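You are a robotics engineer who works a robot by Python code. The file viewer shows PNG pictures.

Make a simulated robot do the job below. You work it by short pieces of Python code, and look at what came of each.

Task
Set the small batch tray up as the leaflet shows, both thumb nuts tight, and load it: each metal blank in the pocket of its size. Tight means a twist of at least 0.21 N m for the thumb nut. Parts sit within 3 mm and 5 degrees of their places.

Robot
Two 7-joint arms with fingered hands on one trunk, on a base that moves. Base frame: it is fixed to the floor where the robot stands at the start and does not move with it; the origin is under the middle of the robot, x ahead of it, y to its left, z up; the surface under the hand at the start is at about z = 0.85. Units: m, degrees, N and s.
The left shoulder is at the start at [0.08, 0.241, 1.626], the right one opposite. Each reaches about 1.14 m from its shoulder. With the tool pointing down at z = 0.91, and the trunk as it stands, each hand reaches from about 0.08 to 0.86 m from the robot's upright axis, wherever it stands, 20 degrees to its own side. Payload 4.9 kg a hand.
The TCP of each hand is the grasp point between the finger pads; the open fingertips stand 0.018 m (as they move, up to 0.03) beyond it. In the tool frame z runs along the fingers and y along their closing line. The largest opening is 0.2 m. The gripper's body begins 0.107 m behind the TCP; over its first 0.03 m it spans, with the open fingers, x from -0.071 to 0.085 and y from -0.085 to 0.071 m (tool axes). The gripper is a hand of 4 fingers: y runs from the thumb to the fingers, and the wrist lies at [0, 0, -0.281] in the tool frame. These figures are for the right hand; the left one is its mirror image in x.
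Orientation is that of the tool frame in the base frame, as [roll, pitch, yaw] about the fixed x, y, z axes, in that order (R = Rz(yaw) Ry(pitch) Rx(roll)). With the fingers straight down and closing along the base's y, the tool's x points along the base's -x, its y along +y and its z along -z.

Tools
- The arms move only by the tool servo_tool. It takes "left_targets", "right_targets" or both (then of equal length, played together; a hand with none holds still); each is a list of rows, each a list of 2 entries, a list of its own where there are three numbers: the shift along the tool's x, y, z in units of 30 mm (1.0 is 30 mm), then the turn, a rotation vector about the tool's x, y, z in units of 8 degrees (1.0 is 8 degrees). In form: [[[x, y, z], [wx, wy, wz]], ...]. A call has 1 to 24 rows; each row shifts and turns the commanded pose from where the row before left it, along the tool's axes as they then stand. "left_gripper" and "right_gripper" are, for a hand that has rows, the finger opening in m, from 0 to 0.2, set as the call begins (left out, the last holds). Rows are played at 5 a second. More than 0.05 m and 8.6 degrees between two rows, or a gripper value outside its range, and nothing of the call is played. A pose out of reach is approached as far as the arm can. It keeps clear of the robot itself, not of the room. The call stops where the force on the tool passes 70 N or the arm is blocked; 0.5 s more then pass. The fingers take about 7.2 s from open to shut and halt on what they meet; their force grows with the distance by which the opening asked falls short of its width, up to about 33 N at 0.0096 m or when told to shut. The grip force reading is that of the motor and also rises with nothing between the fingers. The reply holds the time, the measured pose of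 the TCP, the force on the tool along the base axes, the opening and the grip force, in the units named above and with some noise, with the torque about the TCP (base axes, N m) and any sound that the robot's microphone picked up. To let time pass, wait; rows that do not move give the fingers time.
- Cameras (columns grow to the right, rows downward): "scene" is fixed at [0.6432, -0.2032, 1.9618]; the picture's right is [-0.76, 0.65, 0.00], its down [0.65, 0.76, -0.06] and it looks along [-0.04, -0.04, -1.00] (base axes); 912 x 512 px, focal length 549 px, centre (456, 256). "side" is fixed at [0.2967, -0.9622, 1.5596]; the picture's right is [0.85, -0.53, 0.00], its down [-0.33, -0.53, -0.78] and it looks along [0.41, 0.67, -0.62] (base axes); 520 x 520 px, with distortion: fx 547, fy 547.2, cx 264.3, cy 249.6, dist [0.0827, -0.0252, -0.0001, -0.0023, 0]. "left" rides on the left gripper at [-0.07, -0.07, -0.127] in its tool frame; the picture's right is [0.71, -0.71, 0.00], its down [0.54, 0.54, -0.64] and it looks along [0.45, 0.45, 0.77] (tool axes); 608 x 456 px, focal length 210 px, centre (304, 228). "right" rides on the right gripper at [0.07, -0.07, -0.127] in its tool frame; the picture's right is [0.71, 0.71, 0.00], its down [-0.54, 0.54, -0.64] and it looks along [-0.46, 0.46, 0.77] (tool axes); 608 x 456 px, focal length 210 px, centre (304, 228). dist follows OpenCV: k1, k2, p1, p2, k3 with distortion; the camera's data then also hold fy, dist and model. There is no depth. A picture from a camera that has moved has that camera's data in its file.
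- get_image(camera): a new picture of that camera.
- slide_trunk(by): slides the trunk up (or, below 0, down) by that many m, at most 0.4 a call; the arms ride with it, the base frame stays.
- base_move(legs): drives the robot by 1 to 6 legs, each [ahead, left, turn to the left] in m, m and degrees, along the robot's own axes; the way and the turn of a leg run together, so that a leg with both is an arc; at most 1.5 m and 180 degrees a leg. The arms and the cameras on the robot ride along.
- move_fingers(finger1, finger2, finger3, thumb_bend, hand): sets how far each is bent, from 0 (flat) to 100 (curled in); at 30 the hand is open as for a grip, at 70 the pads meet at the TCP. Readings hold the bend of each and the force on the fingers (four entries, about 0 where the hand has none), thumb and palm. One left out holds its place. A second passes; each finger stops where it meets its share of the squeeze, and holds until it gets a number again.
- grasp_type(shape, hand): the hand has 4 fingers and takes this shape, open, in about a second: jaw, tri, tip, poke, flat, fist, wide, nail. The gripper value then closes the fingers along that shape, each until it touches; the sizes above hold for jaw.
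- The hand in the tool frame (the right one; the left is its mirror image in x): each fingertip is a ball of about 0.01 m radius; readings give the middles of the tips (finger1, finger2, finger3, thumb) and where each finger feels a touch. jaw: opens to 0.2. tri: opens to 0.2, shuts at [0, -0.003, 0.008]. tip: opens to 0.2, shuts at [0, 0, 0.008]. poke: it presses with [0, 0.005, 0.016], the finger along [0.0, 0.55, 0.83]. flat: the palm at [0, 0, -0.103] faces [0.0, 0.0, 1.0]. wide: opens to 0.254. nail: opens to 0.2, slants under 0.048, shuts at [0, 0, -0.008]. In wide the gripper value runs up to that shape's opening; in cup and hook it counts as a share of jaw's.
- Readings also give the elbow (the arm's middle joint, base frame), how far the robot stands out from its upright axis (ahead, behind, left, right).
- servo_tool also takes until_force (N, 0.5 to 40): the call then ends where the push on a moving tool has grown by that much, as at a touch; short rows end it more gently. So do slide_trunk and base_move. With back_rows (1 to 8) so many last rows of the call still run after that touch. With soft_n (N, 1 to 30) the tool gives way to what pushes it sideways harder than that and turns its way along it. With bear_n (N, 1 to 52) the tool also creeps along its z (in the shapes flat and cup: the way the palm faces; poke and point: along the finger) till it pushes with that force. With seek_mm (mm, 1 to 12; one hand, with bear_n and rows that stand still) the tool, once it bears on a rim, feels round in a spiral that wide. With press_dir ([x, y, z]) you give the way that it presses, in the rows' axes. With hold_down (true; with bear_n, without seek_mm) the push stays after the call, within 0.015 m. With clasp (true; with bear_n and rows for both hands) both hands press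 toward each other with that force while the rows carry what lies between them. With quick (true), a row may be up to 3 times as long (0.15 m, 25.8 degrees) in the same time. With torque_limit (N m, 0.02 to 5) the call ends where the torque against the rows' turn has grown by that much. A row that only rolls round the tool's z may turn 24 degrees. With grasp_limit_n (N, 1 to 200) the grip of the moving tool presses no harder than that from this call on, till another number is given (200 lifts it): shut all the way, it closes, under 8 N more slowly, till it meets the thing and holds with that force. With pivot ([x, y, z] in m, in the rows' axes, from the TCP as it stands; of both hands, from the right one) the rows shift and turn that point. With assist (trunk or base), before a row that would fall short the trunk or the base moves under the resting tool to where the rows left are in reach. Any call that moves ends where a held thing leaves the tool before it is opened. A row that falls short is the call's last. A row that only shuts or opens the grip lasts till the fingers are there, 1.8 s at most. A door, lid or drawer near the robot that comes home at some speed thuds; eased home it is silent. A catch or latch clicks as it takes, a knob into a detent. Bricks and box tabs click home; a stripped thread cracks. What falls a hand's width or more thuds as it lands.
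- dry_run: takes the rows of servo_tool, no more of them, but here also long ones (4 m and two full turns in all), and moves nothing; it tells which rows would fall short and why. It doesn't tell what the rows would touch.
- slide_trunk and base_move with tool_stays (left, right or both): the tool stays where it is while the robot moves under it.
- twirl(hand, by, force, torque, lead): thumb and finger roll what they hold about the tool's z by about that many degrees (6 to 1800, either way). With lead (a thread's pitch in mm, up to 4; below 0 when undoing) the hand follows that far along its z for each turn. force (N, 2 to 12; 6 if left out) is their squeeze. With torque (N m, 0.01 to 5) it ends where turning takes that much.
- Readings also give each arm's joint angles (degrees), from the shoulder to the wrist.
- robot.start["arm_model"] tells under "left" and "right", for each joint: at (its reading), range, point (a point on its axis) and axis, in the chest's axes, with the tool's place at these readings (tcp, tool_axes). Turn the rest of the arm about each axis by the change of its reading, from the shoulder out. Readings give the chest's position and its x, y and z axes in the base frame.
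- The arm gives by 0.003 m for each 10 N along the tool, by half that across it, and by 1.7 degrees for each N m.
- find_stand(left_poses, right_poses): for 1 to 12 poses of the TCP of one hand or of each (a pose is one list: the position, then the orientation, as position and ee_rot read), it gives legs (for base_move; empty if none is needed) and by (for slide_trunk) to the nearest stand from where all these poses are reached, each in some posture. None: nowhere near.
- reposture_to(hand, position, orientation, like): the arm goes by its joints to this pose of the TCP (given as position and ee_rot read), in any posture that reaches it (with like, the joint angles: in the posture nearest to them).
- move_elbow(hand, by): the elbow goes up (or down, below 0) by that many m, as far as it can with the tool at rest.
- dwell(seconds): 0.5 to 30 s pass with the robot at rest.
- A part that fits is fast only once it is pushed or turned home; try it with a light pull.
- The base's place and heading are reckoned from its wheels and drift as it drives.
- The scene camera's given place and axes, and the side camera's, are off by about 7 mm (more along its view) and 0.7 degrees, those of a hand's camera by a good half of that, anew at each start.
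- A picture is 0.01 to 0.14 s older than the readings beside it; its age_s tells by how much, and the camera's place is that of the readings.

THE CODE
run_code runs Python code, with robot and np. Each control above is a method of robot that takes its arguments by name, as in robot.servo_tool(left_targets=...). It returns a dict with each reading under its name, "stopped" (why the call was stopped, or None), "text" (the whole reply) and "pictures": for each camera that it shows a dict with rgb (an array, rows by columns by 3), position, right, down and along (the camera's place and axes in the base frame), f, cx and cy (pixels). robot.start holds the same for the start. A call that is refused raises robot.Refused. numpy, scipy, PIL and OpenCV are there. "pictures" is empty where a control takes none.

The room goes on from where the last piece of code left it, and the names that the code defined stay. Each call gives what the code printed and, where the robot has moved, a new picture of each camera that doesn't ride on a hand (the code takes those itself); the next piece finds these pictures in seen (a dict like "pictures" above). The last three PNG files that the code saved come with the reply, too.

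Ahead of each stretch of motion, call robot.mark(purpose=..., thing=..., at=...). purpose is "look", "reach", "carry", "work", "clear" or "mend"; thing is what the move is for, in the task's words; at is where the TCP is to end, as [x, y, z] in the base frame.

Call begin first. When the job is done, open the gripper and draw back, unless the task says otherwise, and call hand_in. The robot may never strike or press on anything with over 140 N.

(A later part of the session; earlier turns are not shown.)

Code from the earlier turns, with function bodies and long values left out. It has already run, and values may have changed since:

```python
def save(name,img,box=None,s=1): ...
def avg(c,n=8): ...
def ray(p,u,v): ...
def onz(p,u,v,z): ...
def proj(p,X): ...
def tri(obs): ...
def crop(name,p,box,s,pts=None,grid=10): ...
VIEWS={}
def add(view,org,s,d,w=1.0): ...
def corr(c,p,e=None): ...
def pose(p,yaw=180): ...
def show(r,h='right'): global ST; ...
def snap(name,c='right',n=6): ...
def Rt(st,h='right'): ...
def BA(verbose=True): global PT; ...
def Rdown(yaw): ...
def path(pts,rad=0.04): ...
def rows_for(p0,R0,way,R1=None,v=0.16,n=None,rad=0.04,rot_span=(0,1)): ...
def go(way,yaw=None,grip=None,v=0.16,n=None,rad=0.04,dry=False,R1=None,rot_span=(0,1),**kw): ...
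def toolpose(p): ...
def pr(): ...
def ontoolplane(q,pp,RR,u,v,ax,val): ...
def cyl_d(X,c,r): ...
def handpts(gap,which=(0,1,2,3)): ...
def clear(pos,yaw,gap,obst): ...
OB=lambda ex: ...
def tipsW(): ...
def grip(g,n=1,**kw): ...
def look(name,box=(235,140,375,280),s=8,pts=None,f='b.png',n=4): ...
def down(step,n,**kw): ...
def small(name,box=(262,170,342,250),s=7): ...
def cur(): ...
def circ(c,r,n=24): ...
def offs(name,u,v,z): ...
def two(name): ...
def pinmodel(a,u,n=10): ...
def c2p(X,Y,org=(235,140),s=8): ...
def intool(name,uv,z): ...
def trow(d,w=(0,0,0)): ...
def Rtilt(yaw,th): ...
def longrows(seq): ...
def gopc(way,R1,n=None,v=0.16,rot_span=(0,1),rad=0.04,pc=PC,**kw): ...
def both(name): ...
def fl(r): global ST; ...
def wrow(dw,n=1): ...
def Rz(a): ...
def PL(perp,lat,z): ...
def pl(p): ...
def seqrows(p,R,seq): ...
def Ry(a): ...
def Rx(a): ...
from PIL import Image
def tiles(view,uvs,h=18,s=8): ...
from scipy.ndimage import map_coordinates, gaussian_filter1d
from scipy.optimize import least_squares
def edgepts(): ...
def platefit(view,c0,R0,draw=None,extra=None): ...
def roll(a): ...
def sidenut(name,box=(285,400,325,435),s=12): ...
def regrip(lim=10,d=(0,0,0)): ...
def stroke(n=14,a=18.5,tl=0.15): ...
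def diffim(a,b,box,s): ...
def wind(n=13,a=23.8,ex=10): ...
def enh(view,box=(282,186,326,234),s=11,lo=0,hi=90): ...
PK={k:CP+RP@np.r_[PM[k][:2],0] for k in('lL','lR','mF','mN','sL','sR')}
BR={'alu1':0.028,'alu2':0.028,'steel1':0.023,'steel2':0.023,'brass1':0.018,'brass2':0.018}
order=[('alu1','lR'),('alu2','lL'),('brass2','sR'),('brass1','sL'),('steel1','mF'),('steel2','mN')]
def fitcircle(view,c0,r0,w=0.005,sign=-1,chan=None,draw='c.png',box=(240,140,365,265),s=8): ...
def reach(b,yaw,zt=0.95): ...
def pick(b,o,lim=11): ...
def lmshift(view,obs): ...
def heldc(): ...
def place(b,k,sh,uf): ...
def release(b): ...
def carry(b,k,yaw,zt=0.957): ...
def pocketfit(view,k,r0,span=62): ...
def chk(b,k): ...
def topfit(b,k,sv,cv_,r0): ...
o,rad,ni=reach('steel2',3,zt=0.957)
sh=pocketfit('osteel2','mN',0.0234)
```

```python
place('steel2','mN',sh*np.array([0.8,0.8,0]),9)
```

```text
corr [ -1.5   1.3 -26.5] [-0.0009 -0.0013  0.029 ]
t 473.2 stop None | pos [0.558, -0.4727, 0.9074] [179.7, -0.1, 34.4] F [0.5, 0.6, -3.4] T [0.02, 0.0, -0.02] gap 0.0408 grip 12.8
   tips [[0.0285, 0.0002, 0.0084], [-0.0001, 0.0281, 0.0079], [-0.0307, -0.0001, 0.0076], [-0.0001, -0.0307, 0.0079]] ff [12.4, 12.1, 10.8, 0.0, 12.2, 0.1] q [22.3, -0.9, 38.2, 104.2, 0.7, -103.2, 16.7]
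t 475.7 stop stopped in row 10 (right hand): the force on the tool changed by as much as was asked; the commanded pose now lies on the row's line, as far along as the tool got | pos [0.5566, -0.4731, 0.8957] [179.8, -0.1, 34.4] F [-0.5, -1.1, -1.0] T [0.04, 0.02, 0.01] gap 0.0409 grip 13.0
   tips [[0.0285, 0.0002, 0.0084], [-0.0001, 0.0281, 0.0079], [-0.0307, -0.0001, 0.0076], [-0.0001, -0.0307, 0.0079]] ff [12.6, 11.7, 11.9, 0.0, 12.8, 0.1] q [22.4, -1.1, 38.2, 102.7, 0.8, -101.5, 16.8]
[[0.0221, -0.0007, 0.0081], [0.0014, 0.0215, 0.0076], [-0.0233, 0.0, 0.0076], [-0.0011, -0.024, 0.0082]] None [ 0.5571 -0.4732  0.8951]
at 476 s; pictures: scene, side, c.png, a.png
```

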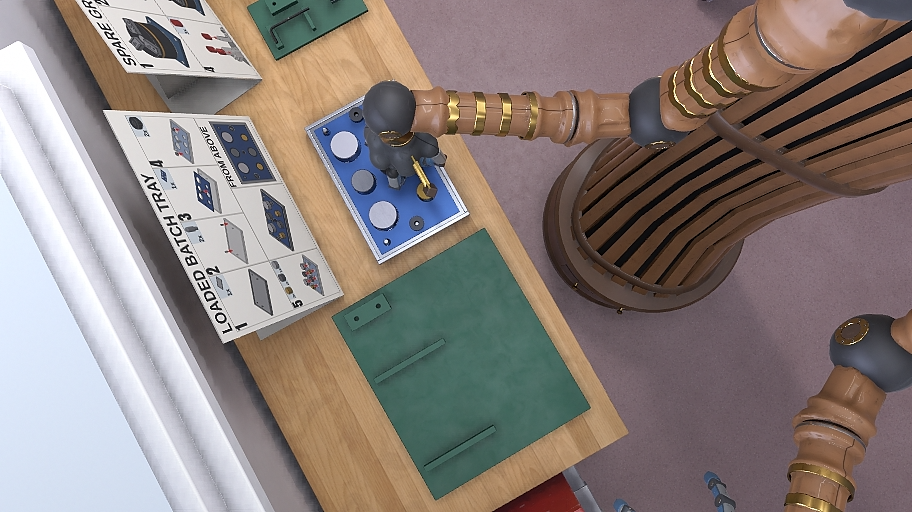

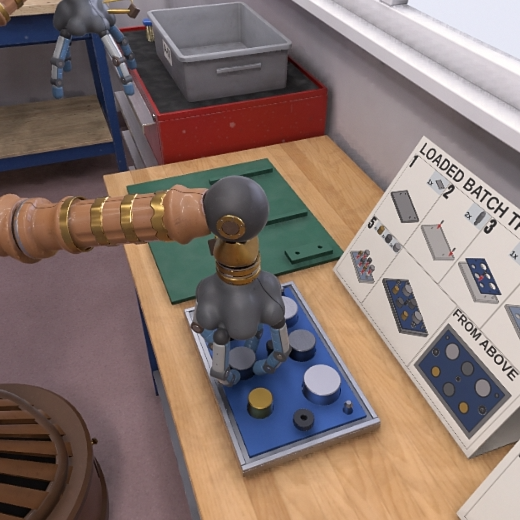

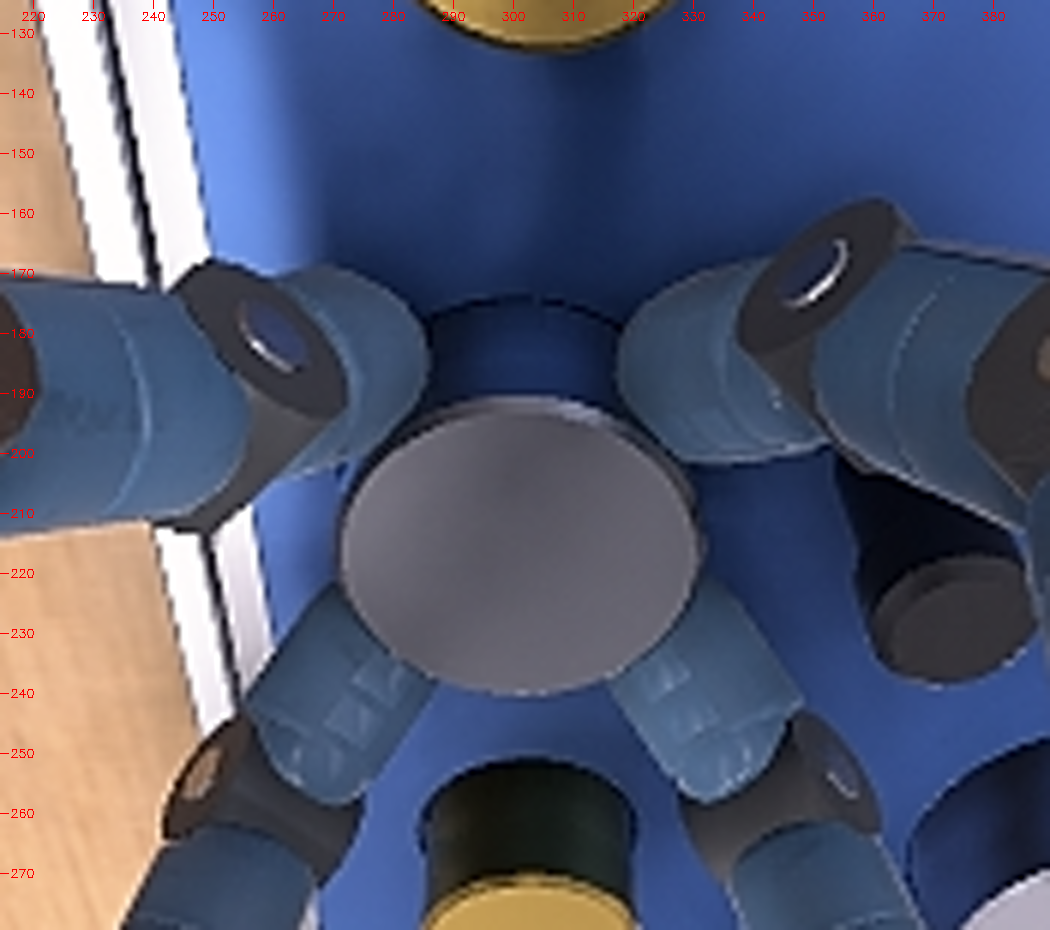

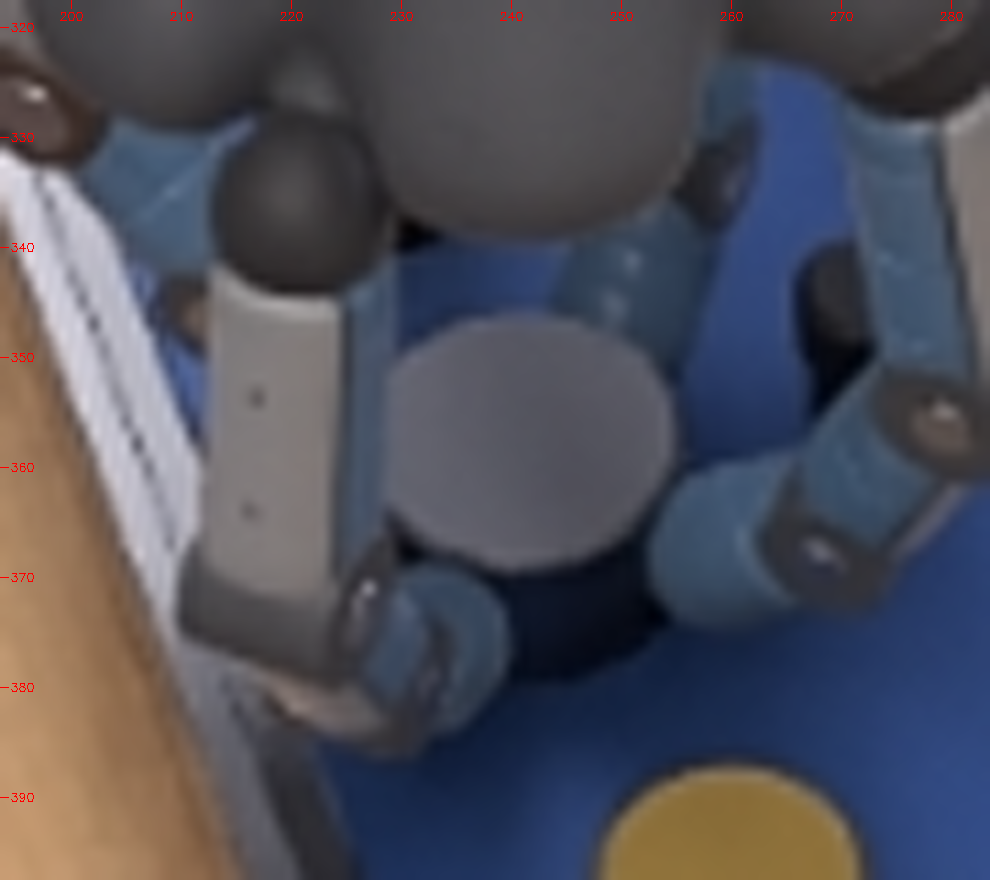

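```python
p,R=cur(); end=np.array([0.50,-0.17,0.975])
way=[np.r_[p[:2],0.965],end]
go(way,yaw=34,rad=0.022,dry=True)
robot.mark(purpose='clear',thing='loaded batch tray',at=end.tolist())
r=grip(2*BR['steel2']+0.009,n=1,grasp_limit_n=200); print(r.get('heard'))
r=go(way,yaw=34,rad=0.022,grip=0.10); print(r.get('heard'))
ps=snap('sideZ','side',8); pc=snap('sceneZ','scene',8)
for b,k in order: topfit(b,k,'sideZ','sceneZ',BR[b]-0.0013)
crop('a.png',ps,(175,265,520,480),4,grid=0); crop('b.png',pc,(190,60,490,290),4,grid=0)
Image.fromarray(np.vstack([VIEWS['scene0'][1]['rgb'],pc['rgb']])).save('c.png')
```

```text
18 every row is in reach
right fingertips at the last pose, as now bent (base frame): [[0.526, -0.153, 0.964], [0.517, -0.192, 0.965], [0.477, -0.186, 0.965], [0.484, -0.143, 0.964]]
t 476.9 stop None | pos [0.5565, -0.473, 0.8934] [179.7, -0.1, 34.4] F [1.5, -0.3, -0.1] T [0.02, 0.0, 0.0] gap 0.0535 grip 0.0
   tips [[0.0366, 0.0006, 0.0088], [-0.0003, 0.0372, 0.0087], [-0.0369, 0.0009, 0.0074], [0.0003, -0.0372, 0.0074]] ff [0.0, 0.1, 0.0, 0.1, 0.0, 0.0] q [22.4, -1.1, 38.2, 102.6, 0.9, -101.3, 16.8]
None
t 480.8 stop None | pos [0.5018, -0.1701, 0.9742] [179.9, 0.3, 33.7] F [-0.3, -0.4, -0.7] T [0.0, 0.02, 0.02] gap 0.0987 grip 0.0
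   tips [[0.0595, 0.0006, 0.0093], [-0.0004, 0.0598, 0.0094], [-0.0608, 0.0004, 0.0077], [-0.0005, -0.0605, 0.0075]] ff [0.0, 0.0, 0.0, 0.0, 0.1, 0.0] q [9.5, -19.4, 6.3, 130.6, 2.0, -111.3, 63.0]
None
alu1 lR top [ 0.6412 -0.5701  0.8958] vs pocket [ 2.4 -0.1 24. ]
alu2 lL top [ 0.6716 -0.4136  0.8955] vs pocket [ 2.8  0.3 23.7]
brass2 sR top [ 0.5466 -0.5495  0.8954] vs pocket [ 3.  -0.  23.6]
brass1 sL top [ 0.5764 -0.3964  0.8952] vs pocket [ 3.6  1.1 23.4]
steel1 mF top [ 0.6592 -0.4912  0.8954] vs pocket [ 3.4  1.1 23.6]
steel2 mN top [ 0.5597 -0.4715  0.8953] vs pocket [ 3.7  1.8 23.5]
at 481 s; pictures: scene, side, a.png, b.png, c.png
```

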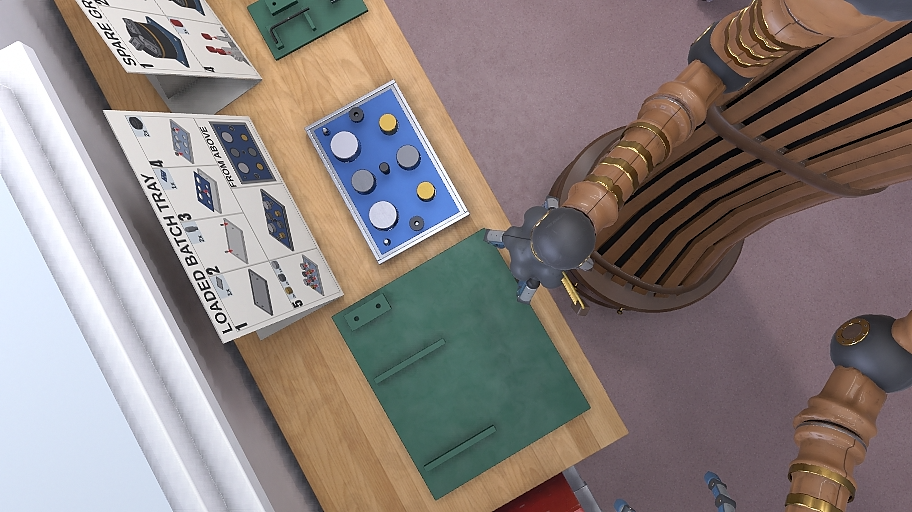

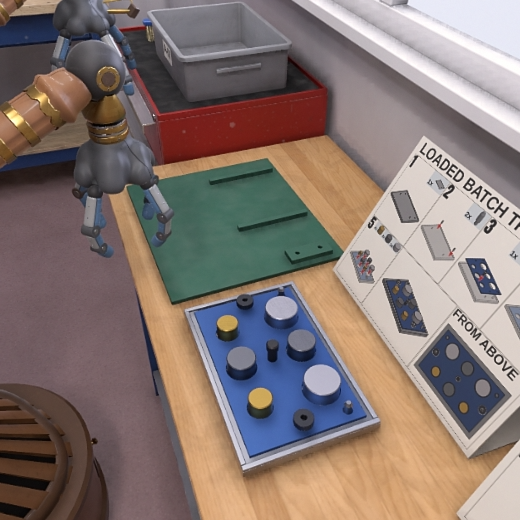

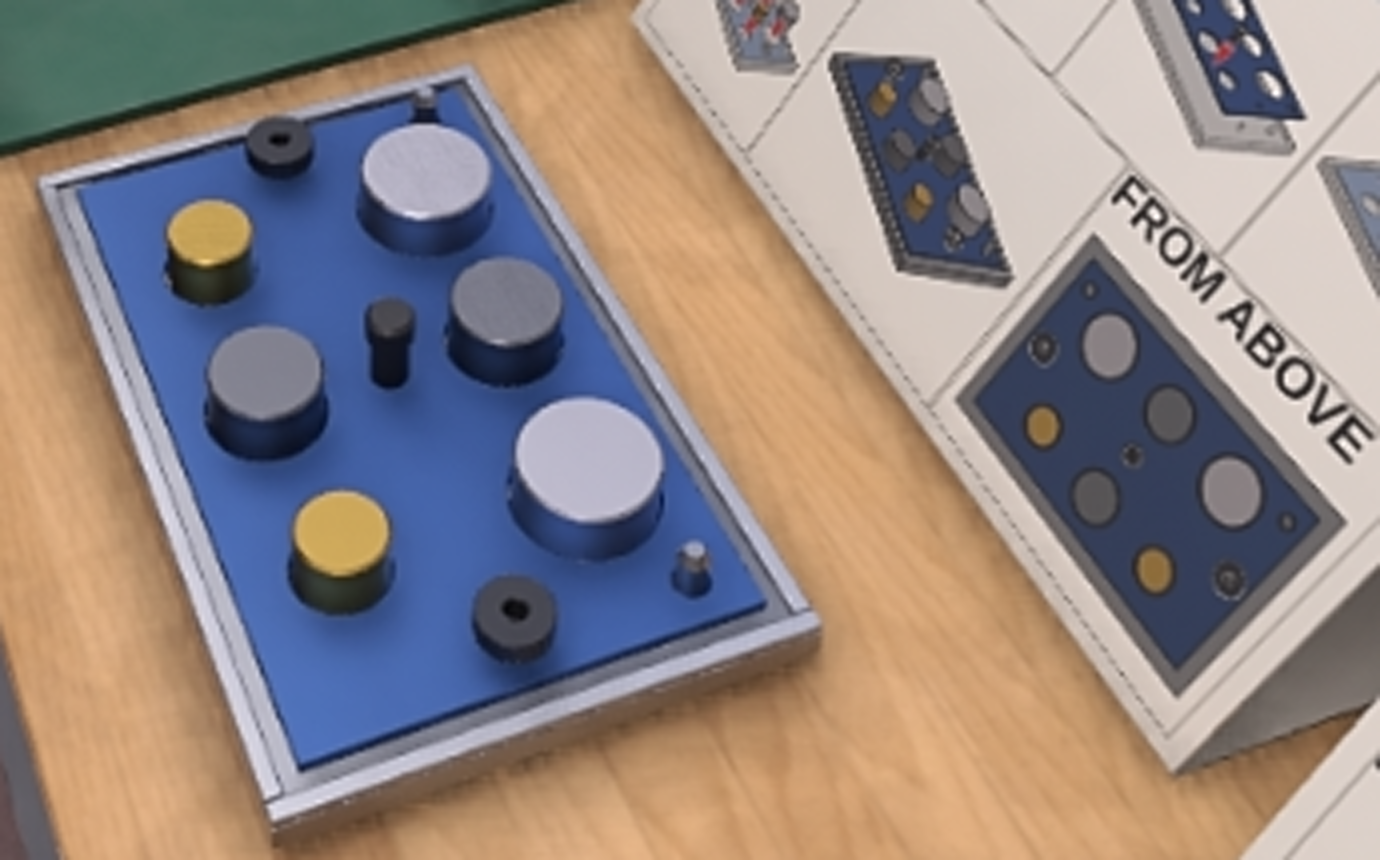

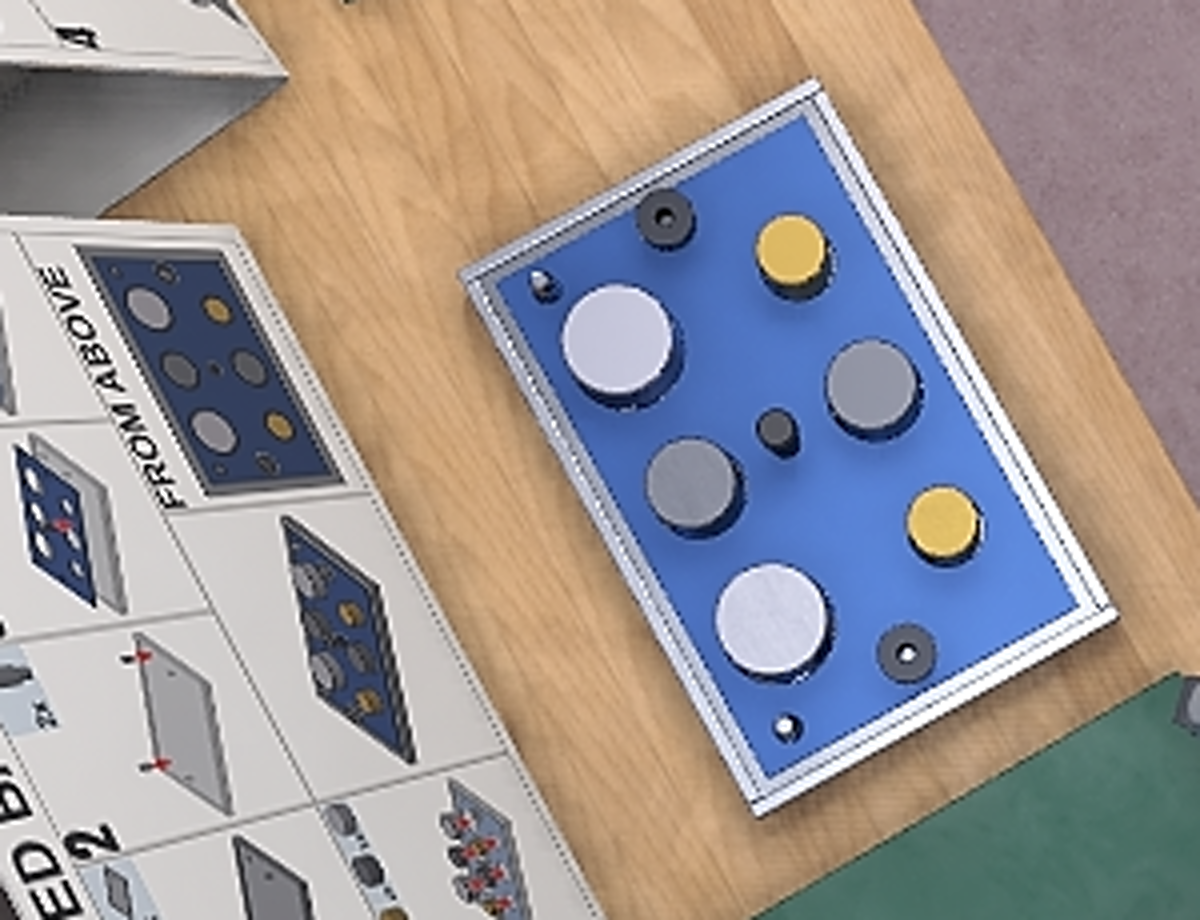

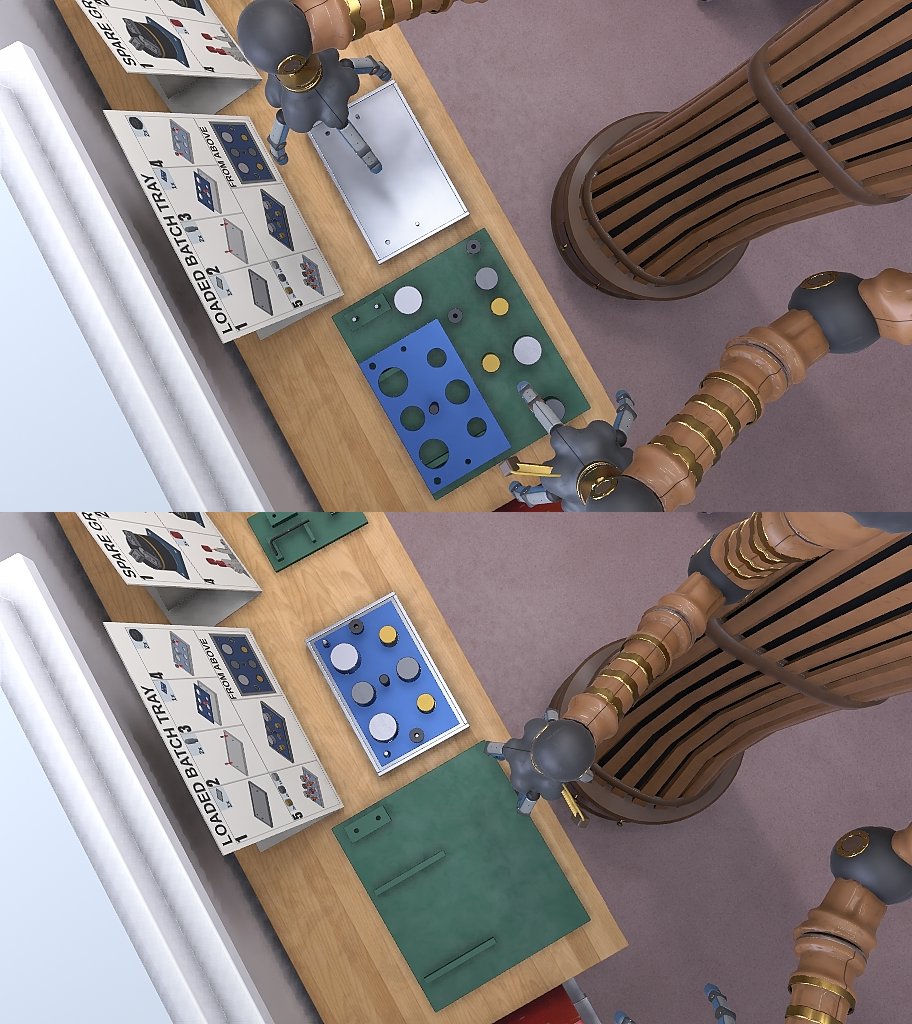

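```python
def cfit(view,c0,r0,chan):
    q=corr(*VIEWS[view]); g=chan(VIEWS[view][1]['rgb'].astype(float)); c=np.array(c0,float); A=np.radians(np.arange(0,360,6)); D=np.c_[np.cos(A),np.sin(A),0*A]
    for ww in (0.007,0.004,0.003):
        rs=np.arange(r0-ww,r0+ww,0.0001); X=[]
        for d in D:
            uv=proj(q,c+rs[:,None]*d); gr=-gaussian_filter1d(map_coordinates(g,[uv[:,1],uv[:,0]],order=1),8,order=1); X.append((c+rs[gr.argmax()]*d)[:2])
        X=np.array(X); c[:2]=least_squares(lambda x:(np.linalg.norm(X-x[:2],axis=1)-x[2])/0.0004,np.r_[c[:2],r0],loss='cauchy',x_scale=0.001).x[:2]
    return c
for b,k in order:
    a=cfit('sceneV',np.r_[PK[k][:2],0.8685],BR[b],lambda f:f[...,0]); t=cfit('sceneZ',np.r_[PK[k][:2],0.8957],BR[b]-0.0013,lambda f:f[...,0])
    print(b,k,'blank - pocket (mm)',((t-a)[:2]*1000).round(1))
Sd=corr('side',ps); S=corr('scene',pc)
for n,us,uc in (('nutR',(514,609),(665,217)),('nutL',(279,140),(907,653)),('pinR',(693,548),(539,280)),('pinL',(426,92),(784,725))):
    print(n,tri([(Sd,175+us[0]/4-.5,265+us[1]/4-.5),(S,190+uc[0]/4-.5,60+uc[1]/4-.5)])[0])
```

```text
alu1 lR blank - pocket (mm) [-0.5 -0.5]
alu2 lL blank - pocket (mm) [-0.3 -0.6]
brass2 sR blank - pocket (mm) [ 0.4 -0.4]
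brass1 sL blank - pocket (mm) [ 0.6 -0.1]
steel1 mF blank - pocket (mm) [0.2 0.6]
steel2 mN blank - pocket (mm) [0.7 0.9]
nutR [ 0.5836 -0.6048  0.8893]
nutL [ 0.6311 -0.3588  0.8885]
pinR [ 0.6517 -0.6195  0.892 ]
pinL [ 0.7002 -0.3699  0.8918]
at 481 s; pictures: none, as the robot has not moved
```

Request:
hand_in()

```text
Handed in.
```

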